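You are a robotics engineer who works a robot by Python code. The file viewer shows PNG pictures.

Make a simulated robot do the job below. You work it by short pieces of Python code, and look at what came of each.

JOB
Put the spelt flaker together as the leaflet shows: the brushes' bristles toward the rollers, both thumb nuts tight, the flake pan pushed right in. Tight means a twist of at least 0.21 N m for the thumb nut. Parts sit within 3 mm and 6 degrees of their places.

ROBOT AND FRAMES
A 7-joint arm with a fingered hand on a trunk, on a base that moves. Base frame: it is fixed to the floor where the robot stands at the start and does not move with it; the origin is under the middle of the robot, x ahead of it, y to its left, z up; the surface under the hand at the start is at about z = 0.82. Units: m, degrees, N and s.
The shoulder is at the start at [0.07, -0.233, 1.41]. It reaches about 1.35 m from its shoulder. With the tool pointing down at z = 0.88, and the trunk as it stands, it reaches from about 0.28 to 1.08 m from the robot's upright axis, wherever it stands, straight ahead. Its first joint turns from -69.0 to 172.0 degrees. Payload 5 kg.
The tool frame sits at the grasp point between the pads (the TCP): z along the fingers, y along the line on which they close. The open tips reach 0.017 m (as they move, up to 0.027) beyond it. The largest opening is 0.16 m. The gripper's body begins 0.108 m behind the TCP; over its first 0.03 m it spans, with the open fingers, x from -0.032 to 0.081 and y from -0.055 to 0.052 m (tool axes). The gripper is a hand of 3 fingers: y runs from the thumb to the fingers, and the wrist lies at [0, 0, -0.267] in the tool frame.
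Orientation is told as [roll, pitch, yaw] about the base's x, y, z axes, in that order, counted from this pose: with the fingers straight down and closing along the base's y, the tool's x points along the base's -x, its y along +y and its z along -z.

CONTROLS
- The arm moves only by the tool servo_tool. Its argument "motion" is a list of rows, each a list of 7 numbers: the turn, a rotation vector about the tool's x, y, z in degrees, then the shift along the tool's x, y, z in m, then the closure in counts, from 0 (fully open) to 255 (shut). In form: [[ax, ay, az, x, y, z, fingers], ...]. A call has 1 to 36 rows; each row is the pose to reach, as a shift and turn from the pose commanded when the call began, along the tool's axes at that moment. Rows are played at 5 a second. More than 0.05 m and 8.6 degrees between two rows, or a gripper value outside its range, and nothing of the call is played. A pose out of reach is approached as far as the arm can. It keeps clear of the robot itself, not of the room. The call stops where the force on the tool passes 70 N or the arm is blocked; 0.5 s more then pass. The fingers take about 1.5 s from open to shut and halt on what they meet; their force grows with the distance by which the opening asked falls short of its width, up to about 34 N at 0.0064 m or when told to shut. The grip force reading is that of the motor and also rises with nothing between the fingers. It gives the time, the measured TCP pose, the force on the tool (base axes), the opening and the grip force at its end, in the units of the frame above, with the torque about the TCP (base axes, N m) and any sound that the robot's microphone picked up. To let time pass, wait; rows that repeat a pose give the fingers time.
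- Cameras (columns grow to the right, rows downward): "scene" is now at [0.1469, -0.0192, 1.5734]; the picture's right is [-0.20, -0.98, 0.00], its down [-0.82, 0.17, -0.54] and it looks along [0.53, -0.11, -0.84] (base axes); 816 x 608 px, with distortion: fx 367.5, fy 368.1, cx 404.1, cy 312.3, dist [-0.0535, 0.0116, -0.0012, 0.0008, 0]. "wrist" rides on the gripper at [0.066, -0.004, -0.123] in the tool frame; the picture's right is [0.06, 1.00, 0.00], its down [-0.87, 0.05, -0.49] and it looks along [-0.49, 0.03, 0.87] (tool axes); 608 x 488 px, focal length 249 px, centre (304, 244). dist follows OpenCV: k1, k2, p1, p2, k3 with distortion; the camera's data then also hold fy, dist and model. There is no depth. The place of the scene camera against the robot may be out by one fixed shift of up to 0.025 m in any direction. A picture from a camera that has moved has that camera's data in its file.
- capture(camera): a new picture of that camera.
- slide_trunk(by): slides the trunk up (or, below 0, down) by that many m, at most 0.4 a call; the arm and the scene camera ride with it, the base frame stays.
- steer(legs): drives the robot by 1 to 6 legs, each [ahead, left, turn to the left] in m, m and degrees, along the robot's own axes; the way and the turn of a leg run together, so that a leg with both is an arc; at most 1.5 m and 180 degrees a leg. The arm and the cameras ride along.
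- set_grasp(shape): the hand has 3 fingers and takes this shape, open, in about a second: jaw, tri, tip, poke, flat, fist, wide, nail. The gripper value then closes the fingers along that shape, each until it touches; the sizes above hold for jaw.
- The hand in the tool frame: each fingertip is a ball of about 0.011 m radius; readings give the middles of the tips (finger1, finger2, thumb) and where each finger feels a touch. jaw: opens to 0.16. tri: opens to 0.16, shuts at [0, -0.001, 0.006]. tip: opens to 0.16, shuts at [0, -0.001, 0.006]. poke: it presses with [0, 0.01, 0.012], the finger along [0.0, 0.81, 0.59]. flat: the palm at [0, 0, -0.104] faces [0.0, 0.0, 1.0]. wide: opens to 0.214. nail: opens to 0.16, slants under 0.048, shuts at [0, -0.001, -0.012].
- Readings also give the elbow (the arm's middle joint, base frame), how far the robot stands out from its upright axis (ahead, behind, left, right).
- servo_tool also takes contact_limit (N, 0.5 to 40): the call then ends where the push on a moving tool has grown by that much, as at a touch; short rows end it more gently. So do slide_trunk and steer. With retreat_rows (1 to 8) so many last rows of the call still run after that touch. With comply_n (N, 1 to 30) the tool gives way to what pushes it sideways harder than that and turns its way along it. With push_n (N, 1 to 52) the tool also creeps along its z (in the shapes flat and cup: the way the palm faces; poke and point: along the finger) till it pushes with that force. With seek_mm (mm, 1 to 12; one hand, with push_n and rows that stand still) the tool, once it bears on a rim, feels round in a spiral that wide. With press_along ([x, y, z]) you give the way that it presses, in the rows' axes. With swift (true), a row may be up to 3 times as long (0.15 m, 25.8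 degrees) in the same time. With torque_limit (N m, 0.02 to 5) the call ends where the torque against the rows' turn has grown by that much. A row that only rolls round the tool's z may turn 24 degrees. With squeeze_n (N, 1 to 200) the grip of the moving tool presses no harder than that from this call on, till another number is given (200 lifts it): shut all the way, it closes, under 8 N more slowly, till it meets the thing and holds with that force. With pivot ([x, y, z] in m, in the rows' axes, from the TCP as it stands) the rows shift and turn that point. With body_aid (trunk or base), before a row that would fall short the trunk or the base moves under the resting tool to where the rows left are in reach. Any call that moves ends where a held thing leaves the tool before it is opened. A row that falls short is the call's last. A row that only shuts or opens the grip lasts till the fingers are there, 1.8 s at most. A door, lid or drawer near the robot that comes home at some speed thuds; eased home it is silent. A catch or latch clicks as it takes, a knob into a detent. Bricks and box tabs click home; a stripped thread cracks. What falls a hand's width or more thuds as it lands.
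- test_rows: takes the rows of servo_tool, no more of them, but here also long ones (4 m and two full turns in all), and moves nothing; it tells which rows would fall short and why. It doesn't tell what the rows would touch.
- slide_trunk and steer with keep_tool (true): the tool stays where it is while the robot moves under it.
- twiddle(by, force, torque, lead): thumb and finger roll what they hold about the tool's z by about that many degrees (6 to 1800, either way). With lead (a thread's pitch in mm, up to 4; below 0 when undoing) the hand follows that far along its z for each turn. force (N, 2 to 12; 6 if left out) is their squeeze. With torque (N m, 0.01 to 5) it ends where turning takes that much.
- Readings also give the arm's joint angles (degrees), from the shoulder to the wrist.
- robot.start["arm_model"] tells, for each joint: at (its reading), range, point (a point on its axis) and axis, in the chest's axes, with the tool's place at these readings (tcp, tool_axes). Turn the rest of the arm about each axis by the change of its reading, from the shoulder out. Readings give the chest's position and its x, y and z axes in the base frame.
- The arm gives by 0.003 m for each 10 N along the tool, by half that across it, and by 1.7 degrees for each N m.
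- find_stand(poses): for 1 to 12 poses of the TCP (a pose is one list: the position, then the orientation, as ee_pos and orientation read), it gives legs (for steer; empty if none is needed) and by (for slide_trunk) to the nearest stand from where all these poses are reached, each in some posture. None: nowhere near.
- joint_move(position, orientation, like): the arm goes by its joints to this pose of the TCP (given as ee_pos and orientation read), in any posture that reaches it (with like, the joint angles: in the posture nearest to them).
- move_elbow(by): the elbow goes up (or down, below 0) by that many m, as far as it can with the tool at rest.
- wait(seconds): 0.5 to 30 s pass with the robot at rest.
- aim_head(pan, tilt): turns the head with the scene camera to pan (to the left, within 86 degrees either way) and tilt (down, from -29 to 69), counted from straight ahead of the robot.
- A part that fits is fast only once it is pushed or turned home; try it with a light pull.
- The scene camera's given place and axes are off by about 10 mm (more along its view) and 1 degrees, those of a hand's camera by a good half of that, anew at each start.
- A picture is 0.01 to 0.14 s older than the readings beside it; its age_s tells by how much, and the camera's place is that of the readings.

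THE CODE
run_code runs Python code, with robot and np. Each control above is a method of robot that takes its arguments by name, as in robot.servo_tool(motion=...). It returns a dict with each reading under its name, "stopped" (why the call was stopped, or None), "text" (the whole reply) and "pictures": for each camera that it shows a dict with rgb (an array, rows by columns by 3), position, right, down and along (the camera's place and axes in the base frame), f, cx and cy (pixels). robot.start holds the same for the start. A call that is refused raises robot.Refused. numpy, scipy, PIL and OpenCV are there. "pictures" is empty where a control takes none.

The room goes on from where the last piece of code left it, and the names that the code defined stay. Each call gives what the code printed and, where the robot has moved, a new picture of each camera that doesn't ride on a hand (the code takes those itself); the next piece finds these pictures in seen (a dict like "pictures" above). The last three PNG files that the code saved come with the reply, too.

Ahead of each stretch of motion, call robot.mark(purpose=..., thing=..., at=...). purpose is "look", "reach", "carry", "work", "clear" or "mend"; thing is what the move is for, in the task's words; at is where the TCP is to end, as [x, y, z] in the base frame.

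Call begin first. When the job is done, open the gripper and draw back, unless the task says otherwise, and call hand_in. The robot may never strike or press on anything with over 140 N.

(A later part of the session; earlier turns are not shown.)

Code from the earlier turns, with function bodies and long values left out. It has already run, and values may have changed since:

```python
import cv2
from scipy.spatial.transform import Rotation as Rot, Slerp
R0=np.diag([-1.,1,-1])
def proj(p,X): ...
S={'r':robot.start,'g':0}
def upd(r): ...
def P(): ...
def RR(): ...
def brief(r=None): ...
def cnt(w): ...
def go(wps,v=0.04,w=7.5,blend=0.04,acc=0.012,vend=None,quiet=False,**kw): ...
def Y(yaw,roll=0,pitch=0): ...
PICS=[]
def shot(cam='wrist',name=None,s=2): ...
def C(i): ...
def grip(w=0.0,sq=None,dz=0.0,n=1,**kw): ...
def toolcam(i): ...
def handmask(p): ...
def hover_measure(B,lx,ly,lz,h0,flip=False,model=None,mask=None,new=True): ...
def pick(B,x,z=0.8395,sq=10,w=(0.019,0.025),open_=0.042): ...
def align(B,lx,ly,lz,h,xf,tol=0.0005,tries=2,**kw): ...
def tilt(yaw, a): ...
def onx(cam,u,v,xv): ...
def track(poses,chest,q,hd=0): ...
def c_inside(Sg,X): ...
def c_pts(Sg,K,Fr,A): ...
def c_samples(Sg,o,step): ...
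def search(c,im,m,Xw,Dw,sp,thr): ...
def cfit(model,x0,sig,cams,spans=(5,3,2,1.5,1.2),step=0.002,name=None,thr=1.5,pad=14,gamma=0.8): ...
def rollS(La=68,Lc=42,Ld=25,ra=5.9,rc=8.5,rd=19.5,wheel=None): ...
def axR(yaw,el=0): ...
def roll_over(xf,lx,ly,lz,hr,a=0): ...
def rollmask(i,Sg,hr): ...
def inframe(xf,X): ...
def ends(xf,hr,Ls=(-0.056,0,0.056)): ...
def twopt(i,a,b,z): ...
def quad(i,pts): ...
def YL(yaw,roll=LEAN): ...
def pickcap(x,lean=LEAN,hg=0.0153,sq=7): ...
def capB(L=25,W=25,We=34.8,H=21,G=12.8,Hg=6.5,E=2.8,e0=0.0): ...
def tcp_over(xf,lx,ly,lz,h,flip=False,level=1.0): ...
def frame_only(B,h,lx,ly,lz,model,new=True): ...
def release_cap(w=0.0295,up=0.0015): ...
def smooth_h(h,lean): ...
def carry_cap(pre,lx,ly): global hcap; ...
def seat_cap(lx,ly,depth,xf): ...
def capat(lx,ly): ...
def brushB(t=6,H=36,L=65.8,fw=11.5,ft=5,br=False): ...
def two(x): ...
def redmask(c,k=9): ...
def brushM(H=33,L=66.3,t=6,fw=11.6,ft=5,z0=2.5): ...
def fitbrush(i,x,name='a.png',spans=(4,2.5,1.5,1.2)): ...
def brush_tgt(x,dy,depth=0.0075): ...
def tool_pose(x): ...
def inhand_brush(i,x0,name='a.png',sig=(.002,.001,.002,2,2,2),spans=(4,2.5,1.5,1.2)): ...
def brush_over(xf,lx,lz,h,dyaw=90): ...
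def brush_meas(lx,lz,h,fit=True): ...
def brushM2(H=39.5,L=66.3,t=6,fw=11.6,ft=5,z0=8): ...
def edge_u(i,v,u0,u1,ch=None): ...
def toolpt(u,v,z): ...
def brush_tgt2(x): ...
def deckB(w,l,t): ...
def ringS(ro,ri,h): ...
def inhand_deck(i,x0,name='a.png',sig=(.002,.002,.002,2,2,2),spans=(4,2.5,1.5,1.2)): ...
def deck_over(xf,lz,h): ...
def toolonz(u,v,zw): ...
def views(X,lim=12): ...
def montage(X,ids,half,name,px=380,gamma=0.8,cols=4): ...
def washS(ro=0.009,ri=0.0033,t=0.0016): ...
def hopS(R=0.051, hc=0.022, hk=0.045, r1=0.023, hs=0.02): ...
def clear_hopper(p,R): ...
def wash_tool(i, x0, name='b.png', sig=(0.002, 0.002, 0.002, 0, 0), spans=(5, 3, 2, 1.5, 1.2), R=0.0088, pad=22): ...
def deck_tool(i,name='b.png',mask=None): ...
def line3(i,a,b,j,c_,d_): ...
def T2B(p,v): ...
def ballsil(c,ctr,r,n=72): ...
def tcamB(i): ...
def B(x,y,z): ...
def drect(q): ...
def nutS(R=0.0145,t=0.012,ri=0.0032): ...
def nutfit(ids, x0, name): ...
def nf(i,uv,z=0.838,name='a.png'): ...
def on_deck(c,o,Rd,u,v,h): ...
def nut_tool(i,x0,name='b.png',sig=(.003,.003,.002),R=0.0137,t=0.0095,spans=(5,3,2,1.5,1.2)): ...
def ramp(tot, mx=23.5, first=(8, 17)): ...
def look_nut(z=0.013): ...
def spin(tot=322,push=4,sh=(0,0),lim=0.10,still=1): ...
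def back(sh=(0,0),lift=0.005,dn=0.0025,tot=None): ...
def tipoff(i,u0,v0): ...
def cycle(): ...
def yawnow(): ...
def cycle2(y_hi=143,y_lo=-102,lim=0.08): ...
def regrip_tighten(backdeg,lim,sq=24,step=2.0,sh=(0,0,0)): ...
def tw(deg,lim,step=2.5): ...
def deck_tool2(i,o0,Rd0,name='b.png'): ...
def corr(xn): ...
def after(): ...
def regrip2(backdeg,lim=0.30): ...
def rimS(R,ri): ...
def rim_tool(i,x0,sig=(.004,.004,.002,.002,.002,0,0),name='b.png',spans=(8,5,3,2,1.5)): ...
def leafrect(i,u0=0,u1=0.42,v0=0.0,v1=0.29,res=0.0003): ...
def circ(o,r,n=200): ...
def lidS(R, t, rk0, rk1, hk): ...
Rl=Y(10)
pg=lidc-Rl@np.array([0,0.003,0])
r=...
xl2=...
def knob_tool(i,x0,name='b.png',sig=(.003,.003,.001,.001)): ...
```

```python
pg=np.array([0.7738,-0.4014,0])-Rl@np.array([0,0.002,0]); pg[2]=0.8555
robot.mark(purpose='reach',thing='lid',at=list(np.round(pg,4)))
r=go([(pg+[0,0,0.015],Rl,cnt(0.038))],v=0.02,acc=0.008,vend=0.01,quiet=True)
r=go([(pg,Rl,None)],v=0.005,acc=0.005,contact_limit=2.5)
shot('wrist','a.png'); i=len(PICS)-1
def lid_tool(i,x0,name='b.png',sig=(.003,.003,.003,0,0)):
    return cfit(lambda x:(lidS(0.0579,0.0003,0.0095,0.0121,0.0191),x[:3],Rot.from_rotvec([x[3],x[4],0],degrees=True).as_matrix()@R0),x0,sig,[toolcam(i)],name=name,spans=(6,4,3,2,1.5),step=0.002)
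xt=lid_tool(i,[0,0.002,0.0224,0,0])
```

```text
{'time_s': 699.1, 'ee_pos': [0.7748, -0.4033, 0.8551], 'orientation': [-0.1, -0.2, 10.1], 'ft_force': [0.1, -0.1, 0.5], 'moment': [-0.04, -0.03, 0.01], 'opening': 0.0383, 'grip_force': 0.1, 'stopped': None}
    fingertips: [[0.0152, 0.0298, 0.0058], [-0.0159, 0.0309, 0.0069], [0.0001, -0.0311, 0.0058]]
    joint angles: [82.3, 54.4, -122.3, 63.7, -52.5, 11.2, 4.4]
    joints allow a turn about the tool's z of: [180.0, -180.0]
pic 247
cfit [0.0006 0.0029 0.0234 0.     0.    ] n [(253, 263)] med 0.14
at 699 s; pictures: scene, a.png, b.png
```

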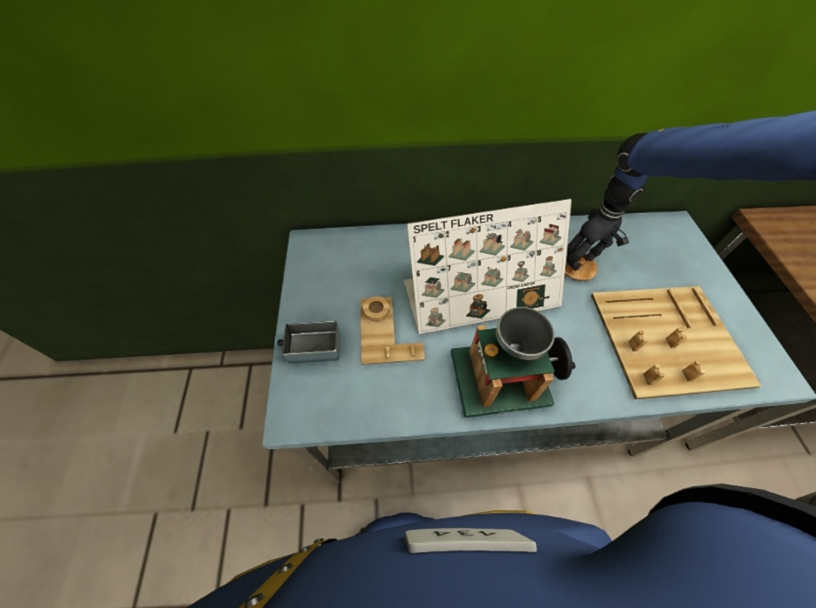

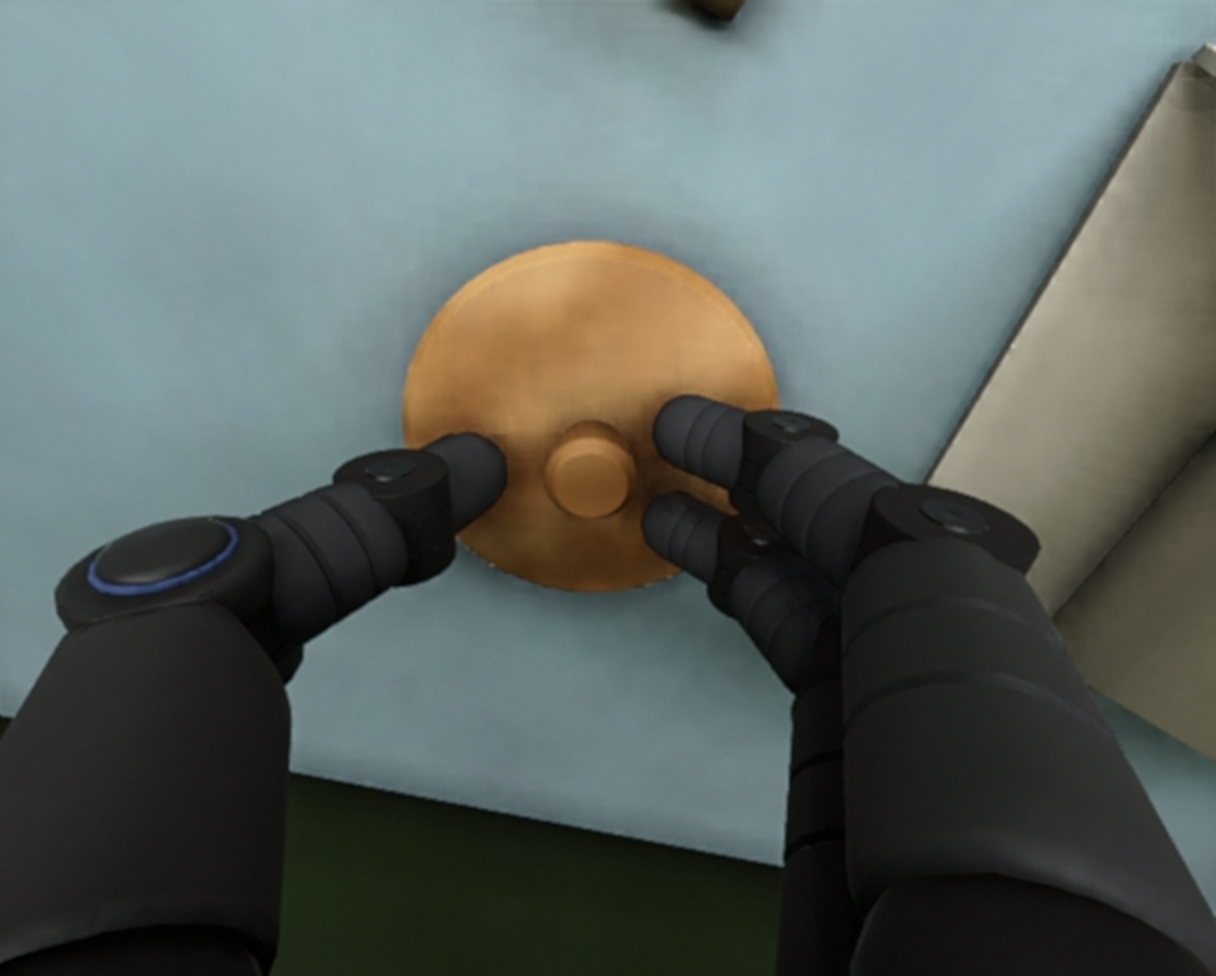

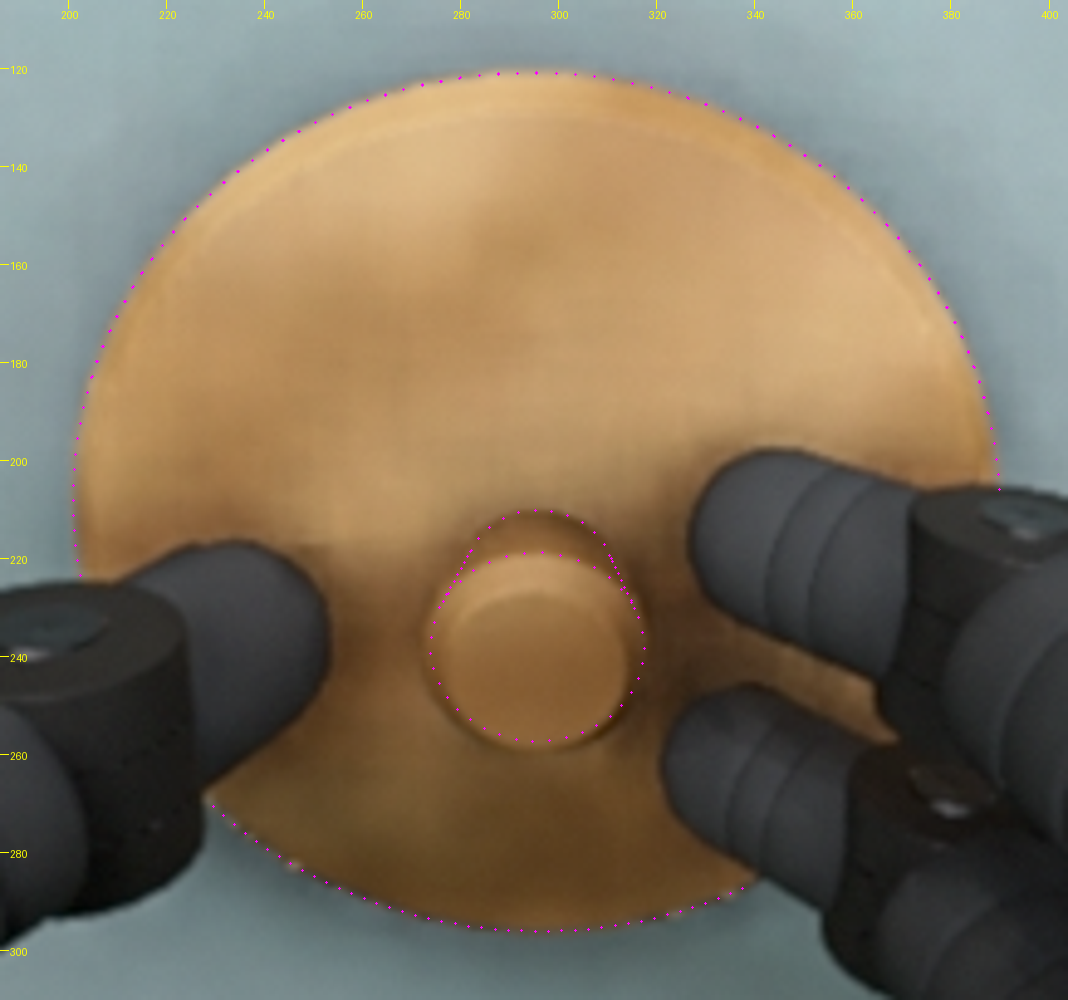

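```python
r=go([(P()+RR()@np.array([0.0005,0.0007,0.0025]),None,cnt(0.03))],v=0.002,acc=0.002,contact_limit=2.5)
r=grip(0,14,n=2)
shot('wrist','a.png'); i=len(PICS)-1
xt=lid_tool(i,[0,0.002,0.021,0,0],sig=(.003,.003,.003,2,2))
```

```text
{'time_s': 700.0, 'ee_pos': [0.7747, -0.4018, 0.8547], 'orientation': [-0.1, -0.2, 10.1], 'ft_force': [-0.2, 0.7, -0.9], 'moment': [-0.01, 0.01, -0.01], 'opening': 0.0307, 'grip_force': 0.0, 'stopped': None}
    fingertips: [[0.0153, 0.0256, 0.0061], [-0.0153, 0.0253, 0.0056], [0.0002, -0.0249, 0.0043]]
    joint angles: [83.4, 54.2, -124.5, 64.4, -51.5, 11.8, 5.4]
    joints allow a turn about the tool's z of: [180.0, -180.0]
{'time_s': 701.3, 'ee_pos': [0.7734, -0.4027, 0.854], 'orientation': [-0.1, -0.1, 10.1], 'ft_force': [0.6, -0.4, 0.1], 'moment': [0.0, 0.04, 0.03], 'opening': 0.0142, 'grip_force': 14.0, 'stopped': None}
    mean force: [-0.16, -0.28, 0.66]
    fingertips: [[0.0147, 0.0164, 0.0063], [-0.0155, 0.017, 0.0059], [0.0, -0.0193, 0.0038]]
    touch: [[0.0116, 0.0108, 0.0086], [-0.0083, 0.0107, 0.0054], [0.0003, -0.0103, 0.0057]]
    joint angles: [83.3, 54.1, -124.4, 64.2, -51.5, 11.9, 5.4]
    joints allow a turn about the tool's z of: [180.0, -180.0]
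pic 248
cfit [-0.0001  0.0021  0.021  -0.491  -0.1292] n [(217, 229)] med 0.11
at 701 s; pictures: scene, a.png, b.png
```

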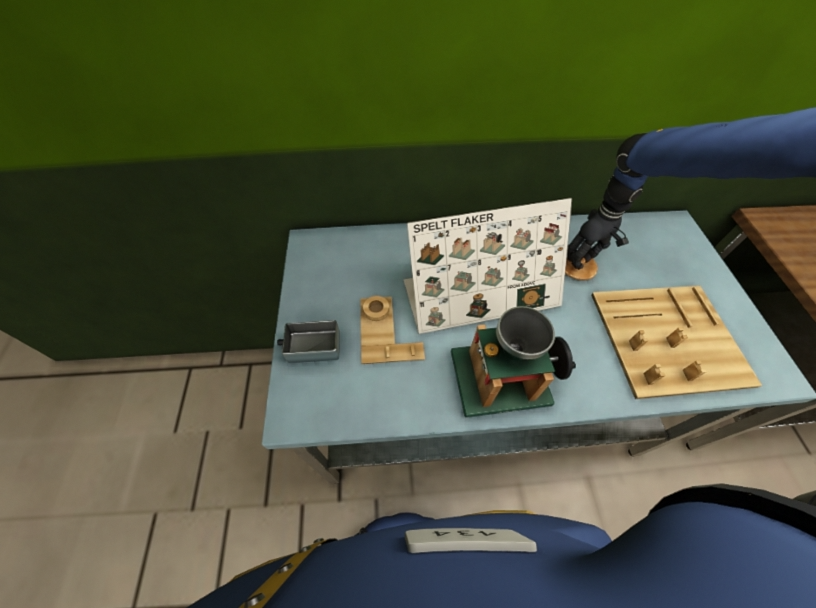

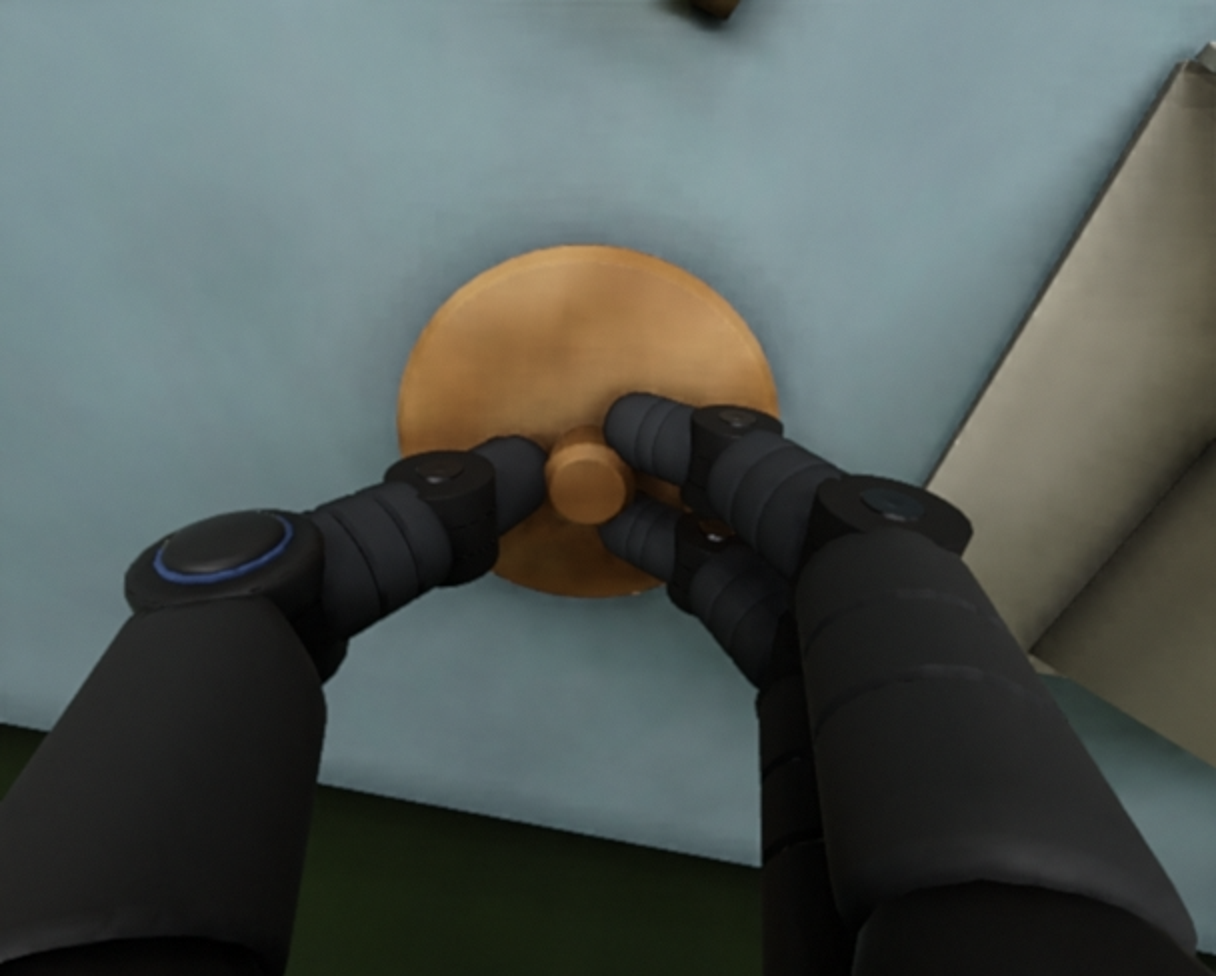

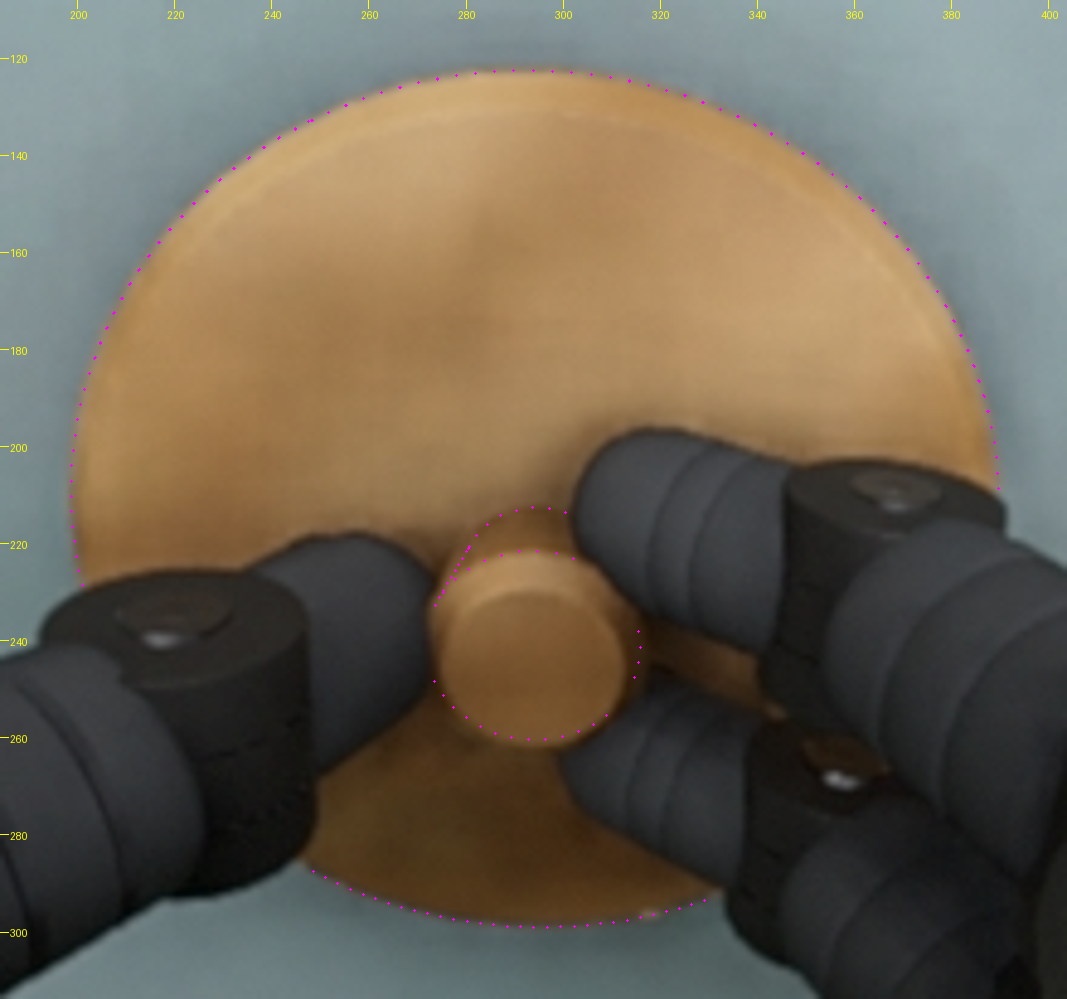

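```python
robot.mark(purpose='carry',thing='lid',at=[0.474,-0.039,1.088])
r=go([(P()+[-0.002,0,0.025],None,None)],v=0.012,acc=0.005)
shot('wrist'); i=len(PICS)-1
xt2=lid_tool(i,xt,sig=(.003,.003,.003,3,3))
```

```text
{'time_s': 702.5, 'ee_pos': [0.7717, -0.4027, 0.8784], 'orientation': [-0.1, -0.2, 10.1], 'ft_force': [0.2, 0.2, -1.4], 'moment': [0.05, 0.0, 0.02], 'opening': 0.0142, 'grip_force': 13.7, 'stopped': None}
    fingertips: [[0.0147, 0.0164, 0.0063], [-0.0155, 0.017, 0.0059], [0.0, -0.0193, 0.0038]]
    touch: [[0.01, 0.0111, 0.0056], [-0.0093, 0.0111, 0.0051], [-0.0006, -0.0107, 0.0053]]
    joint angles: [85.5, 55.7, -124.0, 66.6, -53.5, 11.0, 5.3]
    joints allow a turn about the tool's z of: [180.0, -180.0]
pic 249
cfit [-0.0001  0.0021  0.0212 -0.5062 -0.4211] n [(212, 229)] med 0.12
at 703 s; pictures: scene, b.png
```

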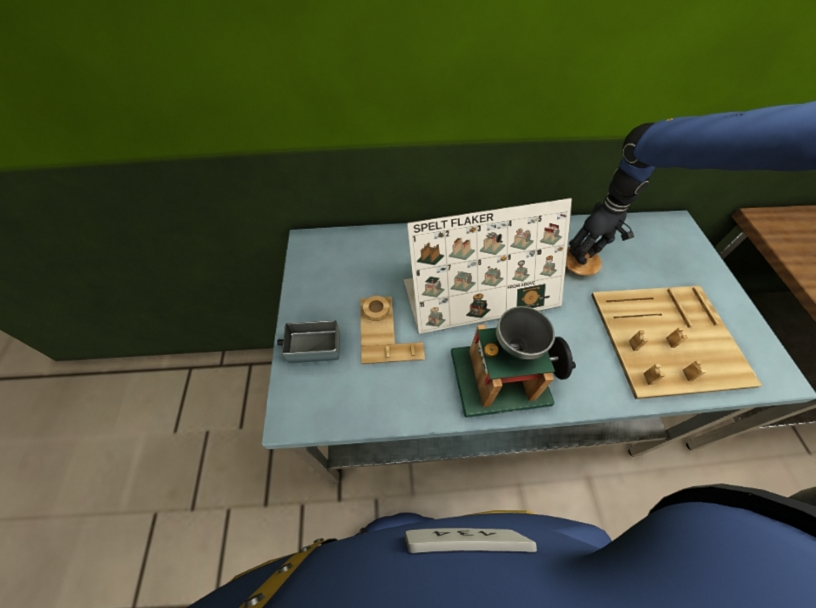

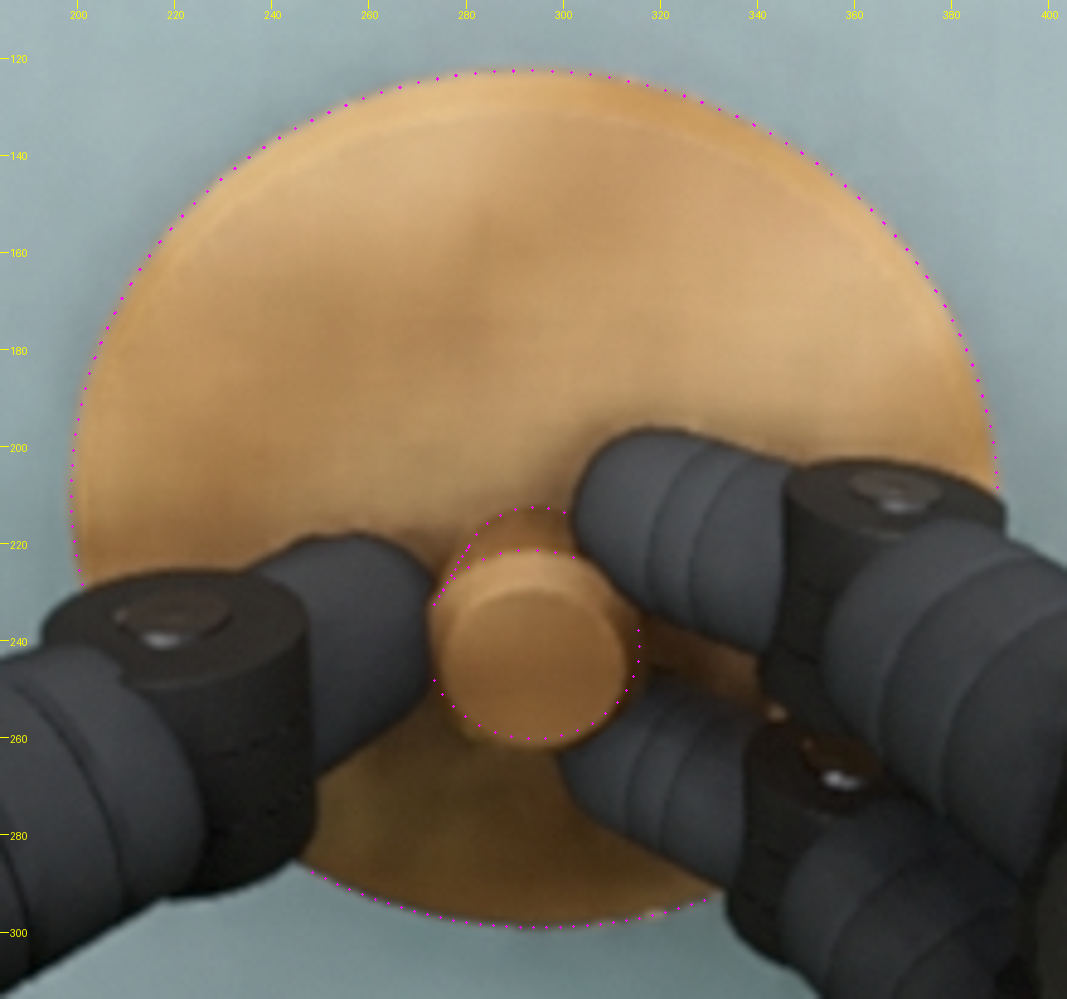

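```python
wp=[(np.array([0.75,-0.403,0.92]),Rl,None),(np.array([0.65,-0.385,1.01]),Rl,None),(np.array([0.54,-0.24,1.125]),Rl,None),(np.array([0.495,-0.085,1.13]),Rl,None)]
r=go(wp,v=0.04,blend=0.06,acc=0.008,vend=0.007)
shot('wrist','a.png'); i=len(PICS)-1
xt3=lid_tool(i,xt2,sig=(.003,.003,.003,3,3),name=None)
o,Rd=deck_tool(i,'c.png'); print(o)
```

```text
{'time_s': 706.9, 'ee_pos': [0.4953, -0.0829, 1.128], 'orientation': [-0.2, 0.2, 10.1], 'ft_force': [0.1, -0.2, -1.8], 'moment': [-0.01, 0.01, -0.01], 'opening': 0.0142, 'grip_force': 14.2, 'stopped': None}
    fingertips: [[0.0147, 0.0164, 0.0063], [-0.0155, 0.017, 0.0059], [0.0007, -0.0186, 0.0041]]
    touch: [[0.0092, 0.0108, 0.0056], [-0.0088, 0.0108, 0.0045], [-0.0005, -0.0097, 0.0049]]
    joint angles: [107.9, 67.8, -117.8, 136.8, -78.0, -3.7, 56.7]
    joints allow a turn about the tool's z of: [110.0, -220.0]
pic 250
cfit [-0.      0.0023  0.0208 -0.5445 -0.5288] n [(210, 221)] med 0.19
fit [ 0.013   0.0481  0.1524 -0.0269  0.0723  0.0683] n [(48, 100)] med 0.18
[0.013  0.0481 0.1524]
at 707 s; pictures: scene, a.png, c.png
```

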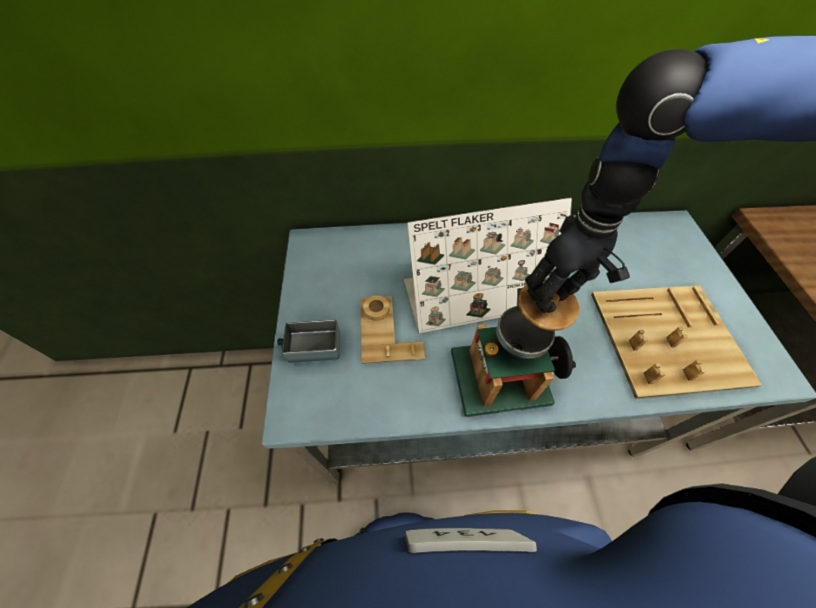

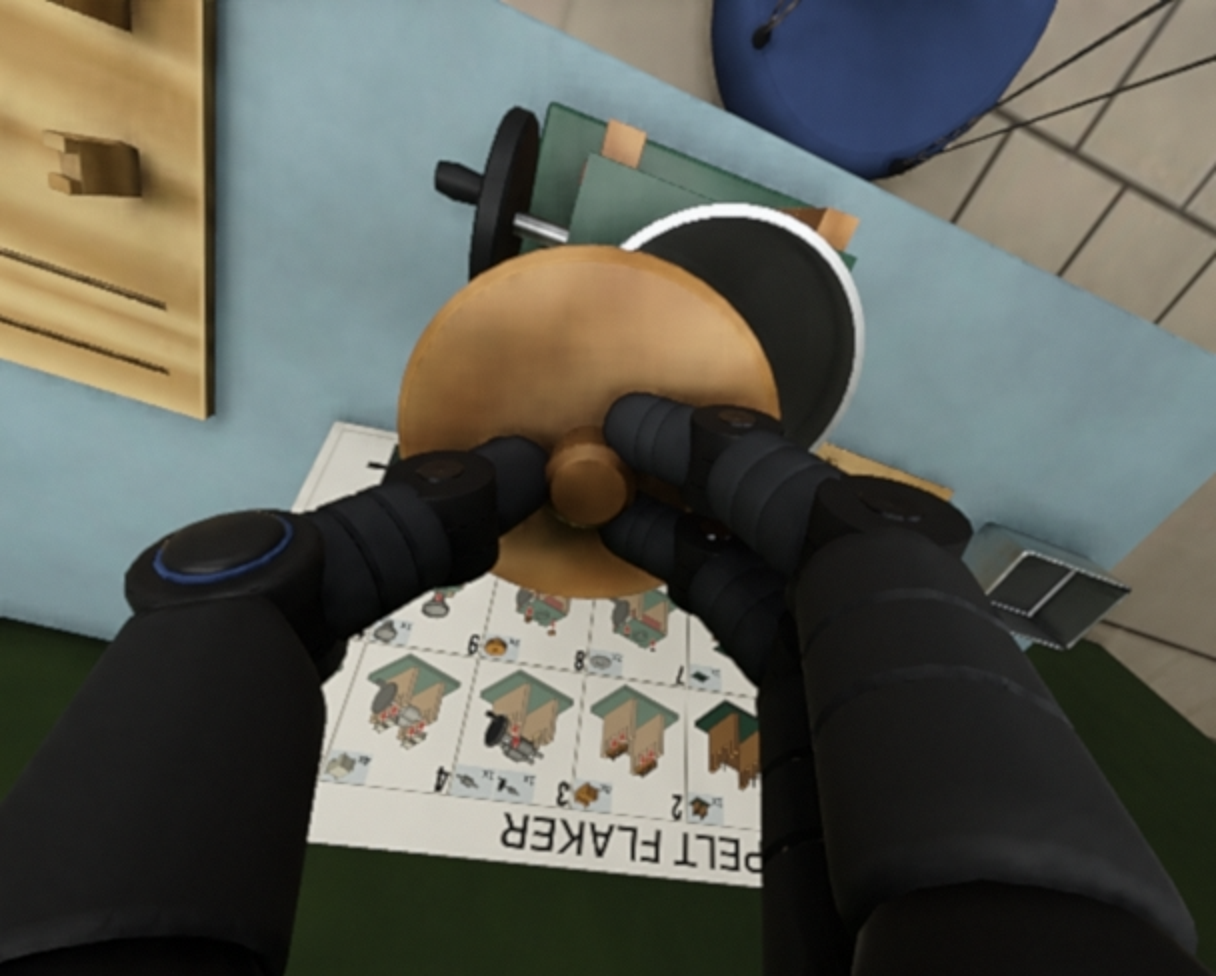

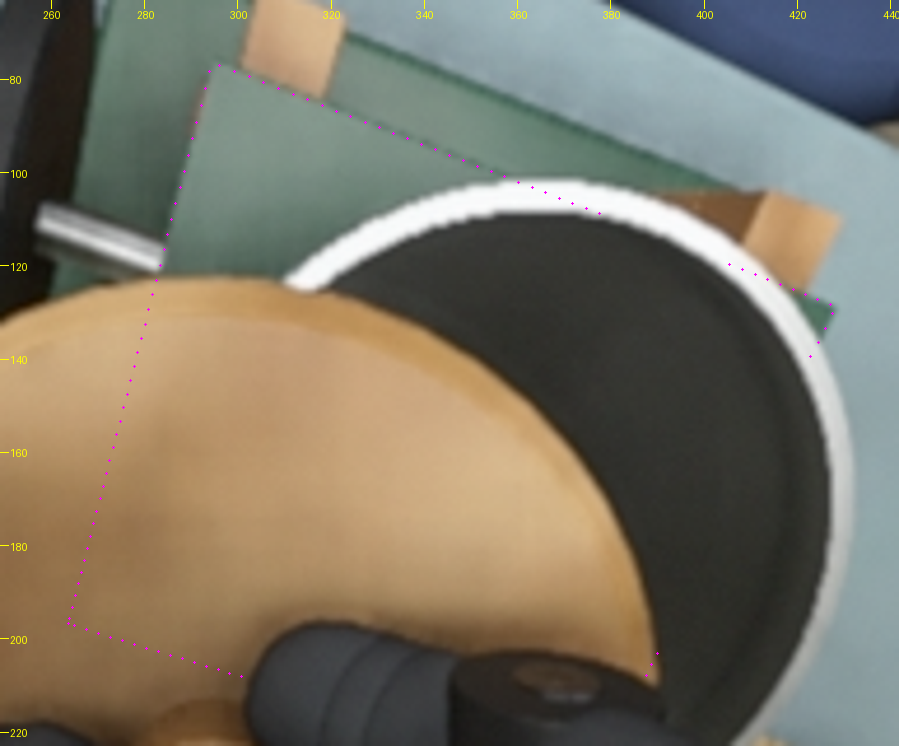

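```python
def lidmask(i,xt):
    c=toolcam(i); m=np.zeros(c['rgb'].shape[:2],np.uint8)
    cv2.fillPoly(m,[np.round(proj(c,circ(xt[:3],0.060))).astype(np.int32)],1)
    return (m>0)|handmask(c)
c=toolcam(250); c['onlymask']=lidmask(250,xt3)
xh=cfit(lambda x:(np.array([[-1e-5,0,0.0557,0.0557]]),x[:3],R0),[0.013,0.048,0.0662],(.003,.003,.002),[c],name='a.png',spans=(3,2,1.5,1.2),step=0.002)
xh_i=cfit(lambda x:(np.array([[-1e-5,0,0.0521,0.0521]]),x[:3],R0),[0.013,0.048,0.0662],(.003,.003,.002),[c],name='b.png',spans=(3,2,1.5,1.2),step=0.002)
print(P()+RR()@xh, P()+RR()@xh_i, P()+RR()@o)
```

```text
cfit [0.0145 0.0467 0.065 ] n [(153, 155)] med 0.09
cfit [0.0141 0.0469 0.0663] n [(6, 6)] med 0.03
[ 0.4726 -0.0397  1.0629] [ 0.473  -0.0395  1.0616] [ 0.4737 -0.0384  0.9755]
at 707 s; pictures: a.png, b.png
```

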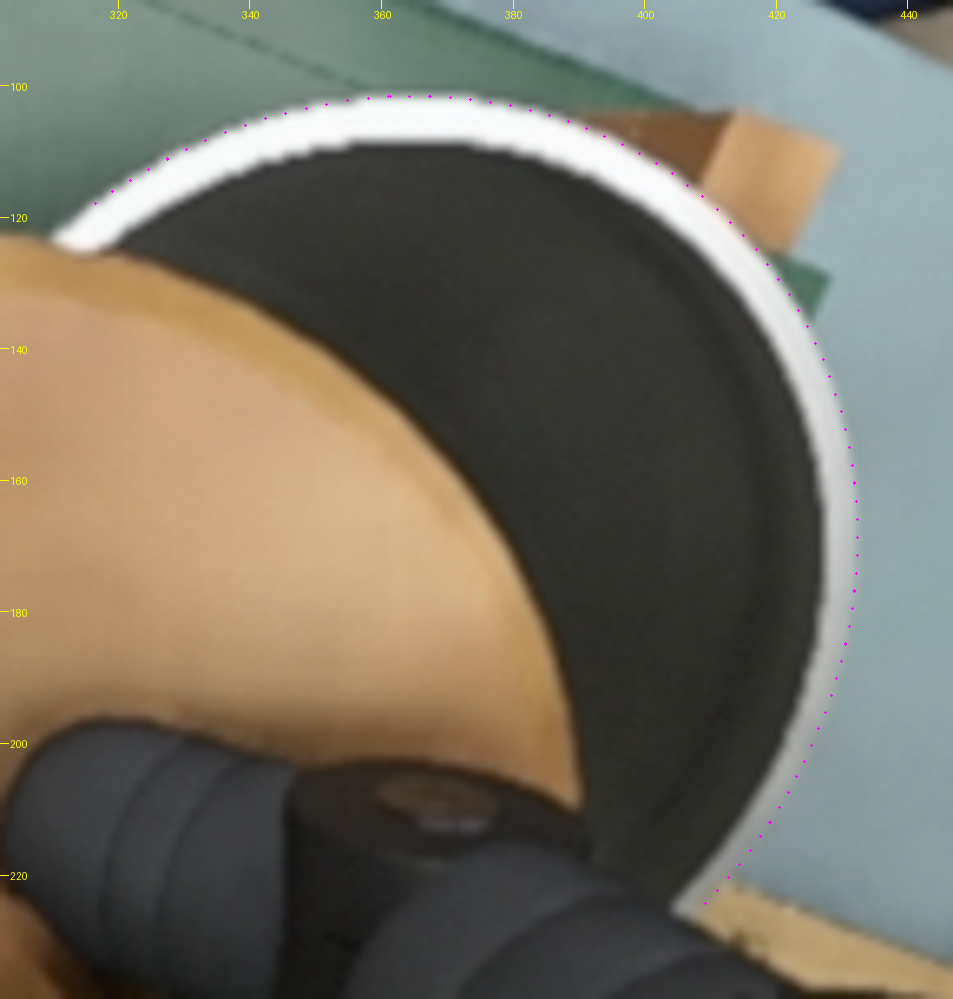

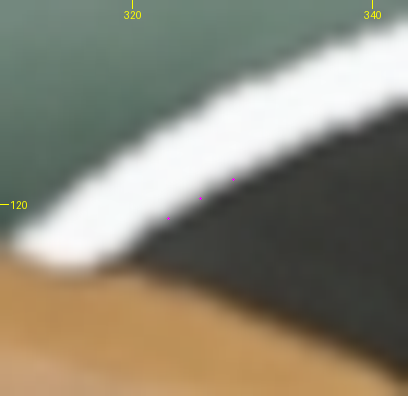

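```python
pa=P()+RR()@np.array([xh[0]-xt3[0],xh[1]-xt3[1],0]); Rc=RR().copy(); z_touch=P()[2]-(xh[2]-0.0333)
print(pa,z_touch)
r=go([(np.r_[pa[:2],z_touch+0.018],Rc,None),(np.r_[pa[:2],z_touch+0.005],Rc,None)],v=0.015,blend=0.015,acc=0.005,vend=0.004)
r=go([(P()+[0,0,-0.018],None,None)],v=0.0025,acc=0.0025,contact_limit=3)
print('below touch',(z_touch-P()[2])*1000)
shot('wrist','a.png'); i=len(PICS)-1
xt4=lid_tool(i,xt3,sig=(.003,.003,.003,3,3),name=None)
c=toolcam(i); c['onlymask']=lidmask(i,xt4)
o,Rd=deck_tool(i,'c.png',mask=lidmask(i,xt4)); print(o,'lid edge above deck',o[2]-xt4[2])
```

```text
[ 0.4732 -0.0417  1.1279] 1.0963280014371888
{'time_s': 709.2, 'ee_pos': [0.4744, -0.0418, 1.1024], 'orientation': [-0.2, 0.2, 10.1], 'ft_force': [0.5, 0.1, -1.6], 'moment': [-0.06, 0.01, -0.02], 'opening': 0.0142, 'grip_force': 14.6, 'stopped': None}
    fingertips: [[0.0147, 0.0164, 0.0063], [-0.0155, 0.017, 0.0059], [0.0007, -0.0186, 0.0041]]
    touch: [[0.0102, 0.0107, 0.0061], [-0.0088, 0.0113, 0.0045], [-0.0008, -0.0097, 0.005]]
    joint angles: [104.4, 63.4, -118.9, 139.8, -75.2, -8.0, 63.5]
    joints allow a turn about the tool's z of: [110.0, -230.0]
{'time_s': 711.3, 'ee_pos': [0.4736, -0.0424, 1.0878], 'orientation': [-0.1, 0.2, 10.1], 'ft_force': [0.3, -0.8, 1.3], 'moment': [0.03, 0.01, 0.02], 'opening': 0.0145, 'grip_force': 13.7, 'stopped': "stopped in row 8: the force on the tool changed by as much as was asked; the commanded pose now lies on the row's line, as far along as the tool got"}
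    fingertips: [[0.0148, 0.0161, 0.0056], [-0.0157, 0.0153, 0.0063], [0.0007, -0.0186, 0.0041]]
    touch: [[0.01, 0.0105, 0.0077], [-0.0088, 0.0115, 0.005], [-0.0014, -0.0107, 0.0048]]
    joint angles: [102.6, 63.2, -119.1, 138.9, -74.3, -9.6, 62.7]
    joints allow a turn about the tool's z of: [110.0, -230.0]
    stopped in row 8: the force on the tool changed by as much as was asked; the commanded pose now lies on the row's line, as far along as the tool got
below touch 8.528001437188681
pic 251
cfit [-0.0002  0.0022  0.021  -0.6861 -0.5269] n [(219, 228)] med 0.15
fit [-0.0005  0.0049  0.1112 -0.006  -0.0031  0.1145] n [(108, 116)] med 0.14
[-0.0005  0.0049  0.1112] lid edge above deck 0.09017183474285652
at 711 s; pictures: scene, a.png, c.png
```

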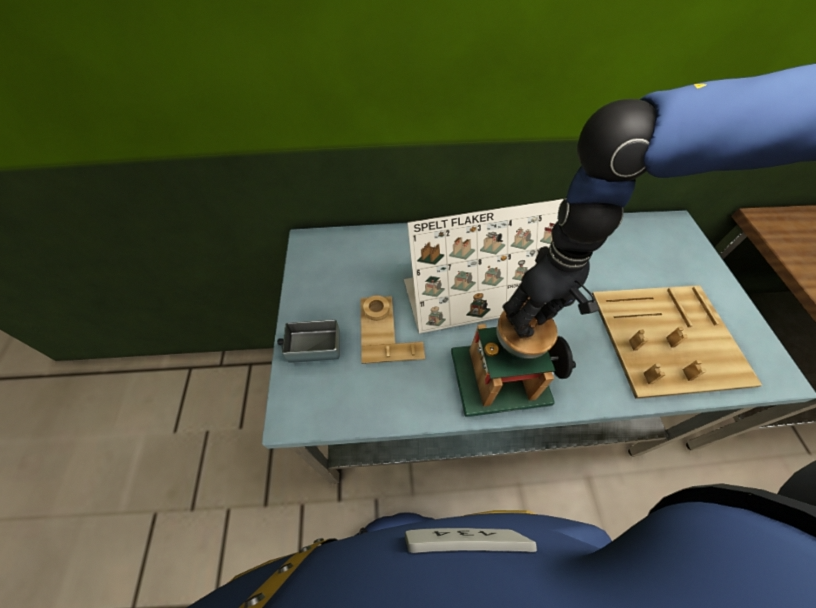

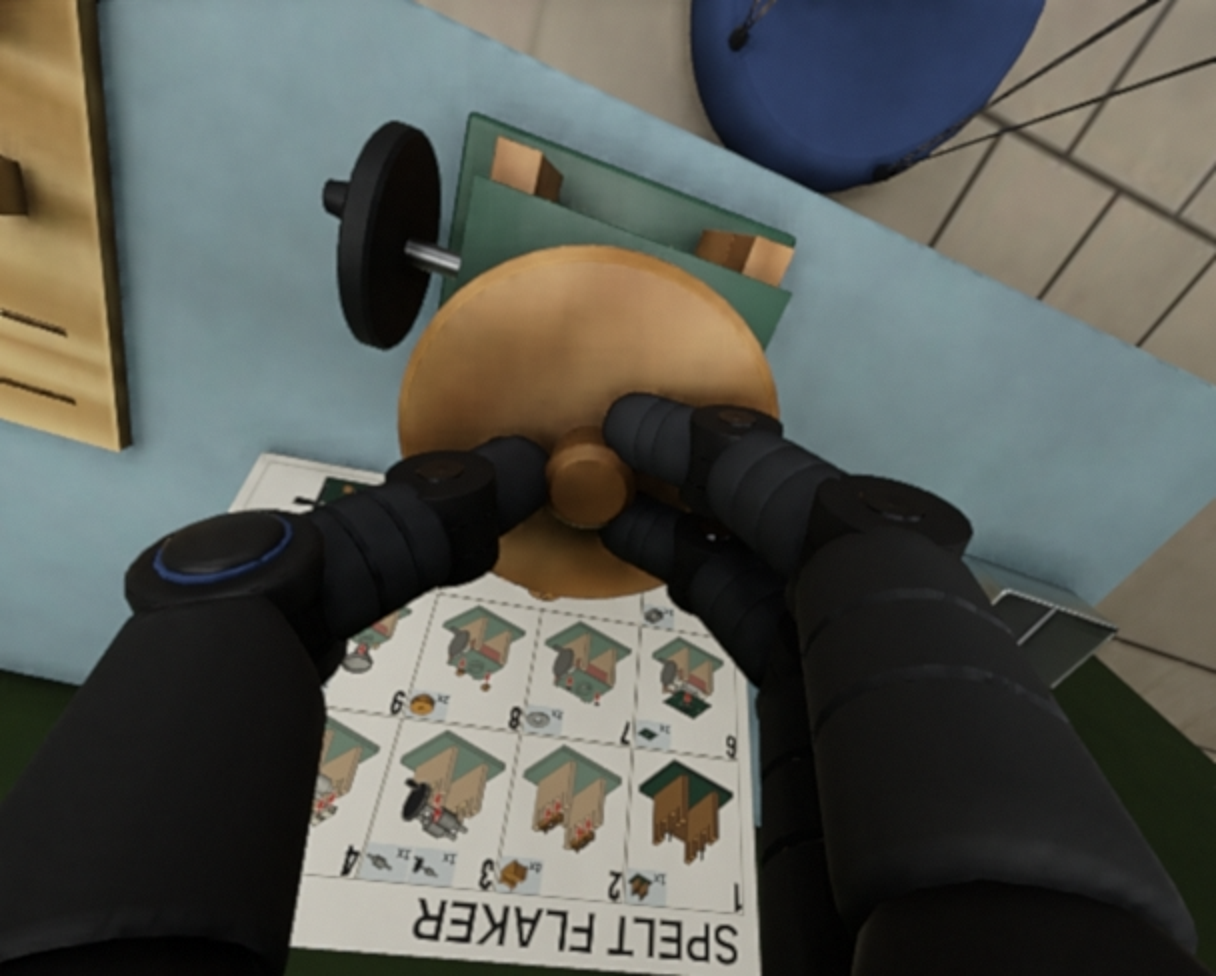

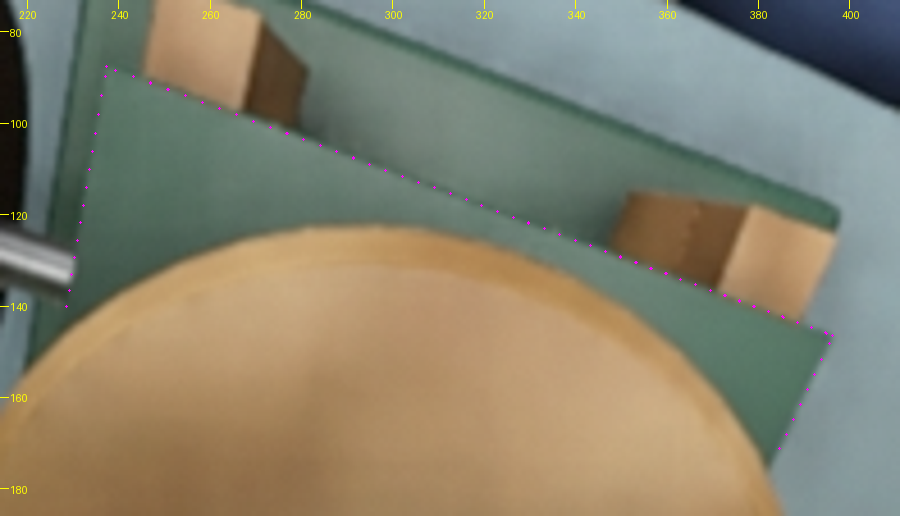

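```python
robot.mark(purpose='work',thing='lid',at=[0.4733,-0.0406,1.0875])
g=S['g']
r=upd(robot.servo_tool(motion=[[0,0,0,0,0.0006,0,g],[0,0,0,0,0.0012,0,g],[0,0,0,0,0.0018,0,g],[0,0,0,0,0.0018,0,g],[0,0,0,0,0.0018,0,g]],push_n=2)); brief(r)
shot('wrist'); i=len(PICS)-1
xt5=lid_tool(i,xt4,sig=(.003,.003,.003,3,3),name=None)
o,Rd=deck_tool(i,'c.png',mask=lidmask(i,xt5)); print(o,'lid edge above deck',o[2]-xt5[2], 'offset base',RR()@(xt5[:3]-o))
```

```text
{'time_s': 712.5, 'ee_pos': [0.4739, -0.0397, 1.0877], 'orientation': [-0.2, 0.2, 10.1], 'ft_force': [0.5, -0.5, 1.5], 'moment': [0.0, 0.03, -0.03], 'opening': 0.0145, 'grip_force': 14.3, 'stopped': None}
    mean force: [0.05, -0.65, 1.56]
    fingertips: [[0.0148, 0.0161, 0.0056], [-0.0157, 0.0153, 0.0063], [0.0007, -0.0186, 0.0041]]
    touch: [[0.0106, 0.011, 0.0082], [-0.0089, 0.0113, 0.0039], [-0.0017, -0.0113, 0.0051]]
    joint angles: [102.5, 62.9, -119.0, 139.1, -74.3, -9.7, 63.2]
    joints allow a turn about the tool's z of: [110.0, -230.0]
pic 252
cfit [-0.0002  0.0022  0.021  -0.7156 -0.5605] n [(219, 228)] med 0.15
fit [-0.0014  0.0025  0.1112 -0.0032 -0.0129  0.0844] n [(104, 115)] med 0.19
[-0.0014  0.0025  0.1112] lid edge above deck 0.09016187253562466 offset base [-0.0009 -0.0002  0.0902]
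at 713 s; pictures: scene, c.png
```

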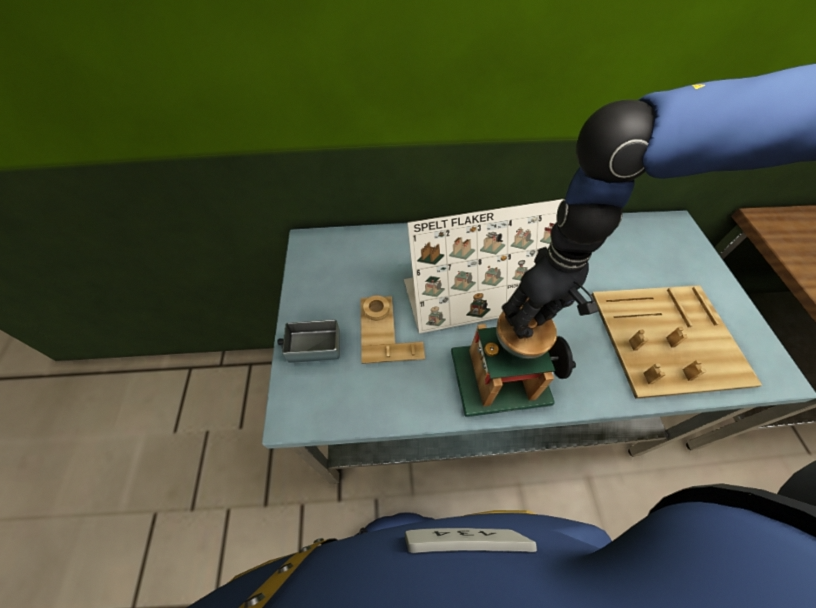

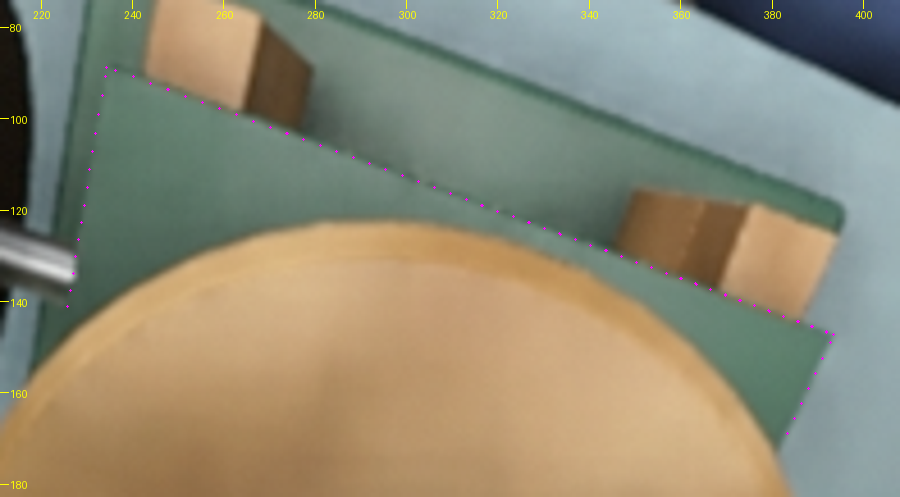

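```python
Xp=np.array([0.655,0.416,0.85])
vs=views(Xp,40); print(vs)
montage(Xp,[v[1] for v in vs[:4]]+[7,17,60,67,119,135,147,159],0.10,'a.png')
montage(Xp,[1,18,245,181],0.10,'b.png')
```

```text
[(0.283, 60, 167, 348), (0.345, 144, 175, 475), (0.345, 145, 175, 475), (0.345, 146, 175, 475), (0.346, 143, 176, 473), (0.349, 147, 183, 451), (0.392, 158, 190, 410), (0.508, 0, 351, 224), (0.523, 15, 582, 288), (0.536, 33, 578, 310), (0.538, 14, 568, 274), (0.588, 40, 212, 438), (0.589, 41, 210, 440), (0.593, 39, 214, 431), (0.595, 108, 227, 429), (0.597, 109, 228, 426), (0.604, 38, 216, 420), (0.604, 107, 229, 415), (0.605, 122, 205, 421), (0.606, 123, 204, 422), (0.608, 106, 230, 410), (0.611, 105, 230, 407), (0.617, 49, 261, 418), (0.617, 121, 208, 406), (0.618, 119, 209, 405), (0.621, 48, 267, 407), (0.631, 47, 276, 397), (0.632, 97, 181, 404), (0.634, 42, 226, 384), (0.639, 50, 266, 394), (0.657, 198, 158, 417), (0.662, 194, 187, 422), (0.663, 162, 228, 439), (0.663, 192, 261, 434), (0.663, 199, 233, 434), (0.665, 195, 240, 429), (0.667, 161, 229, 434), (0.667, 168, 214, 418), (0.669, 160, 230, 431), (0.673, 159, 229, 427)]
at 713 s; pictures: a.png, b.png
```

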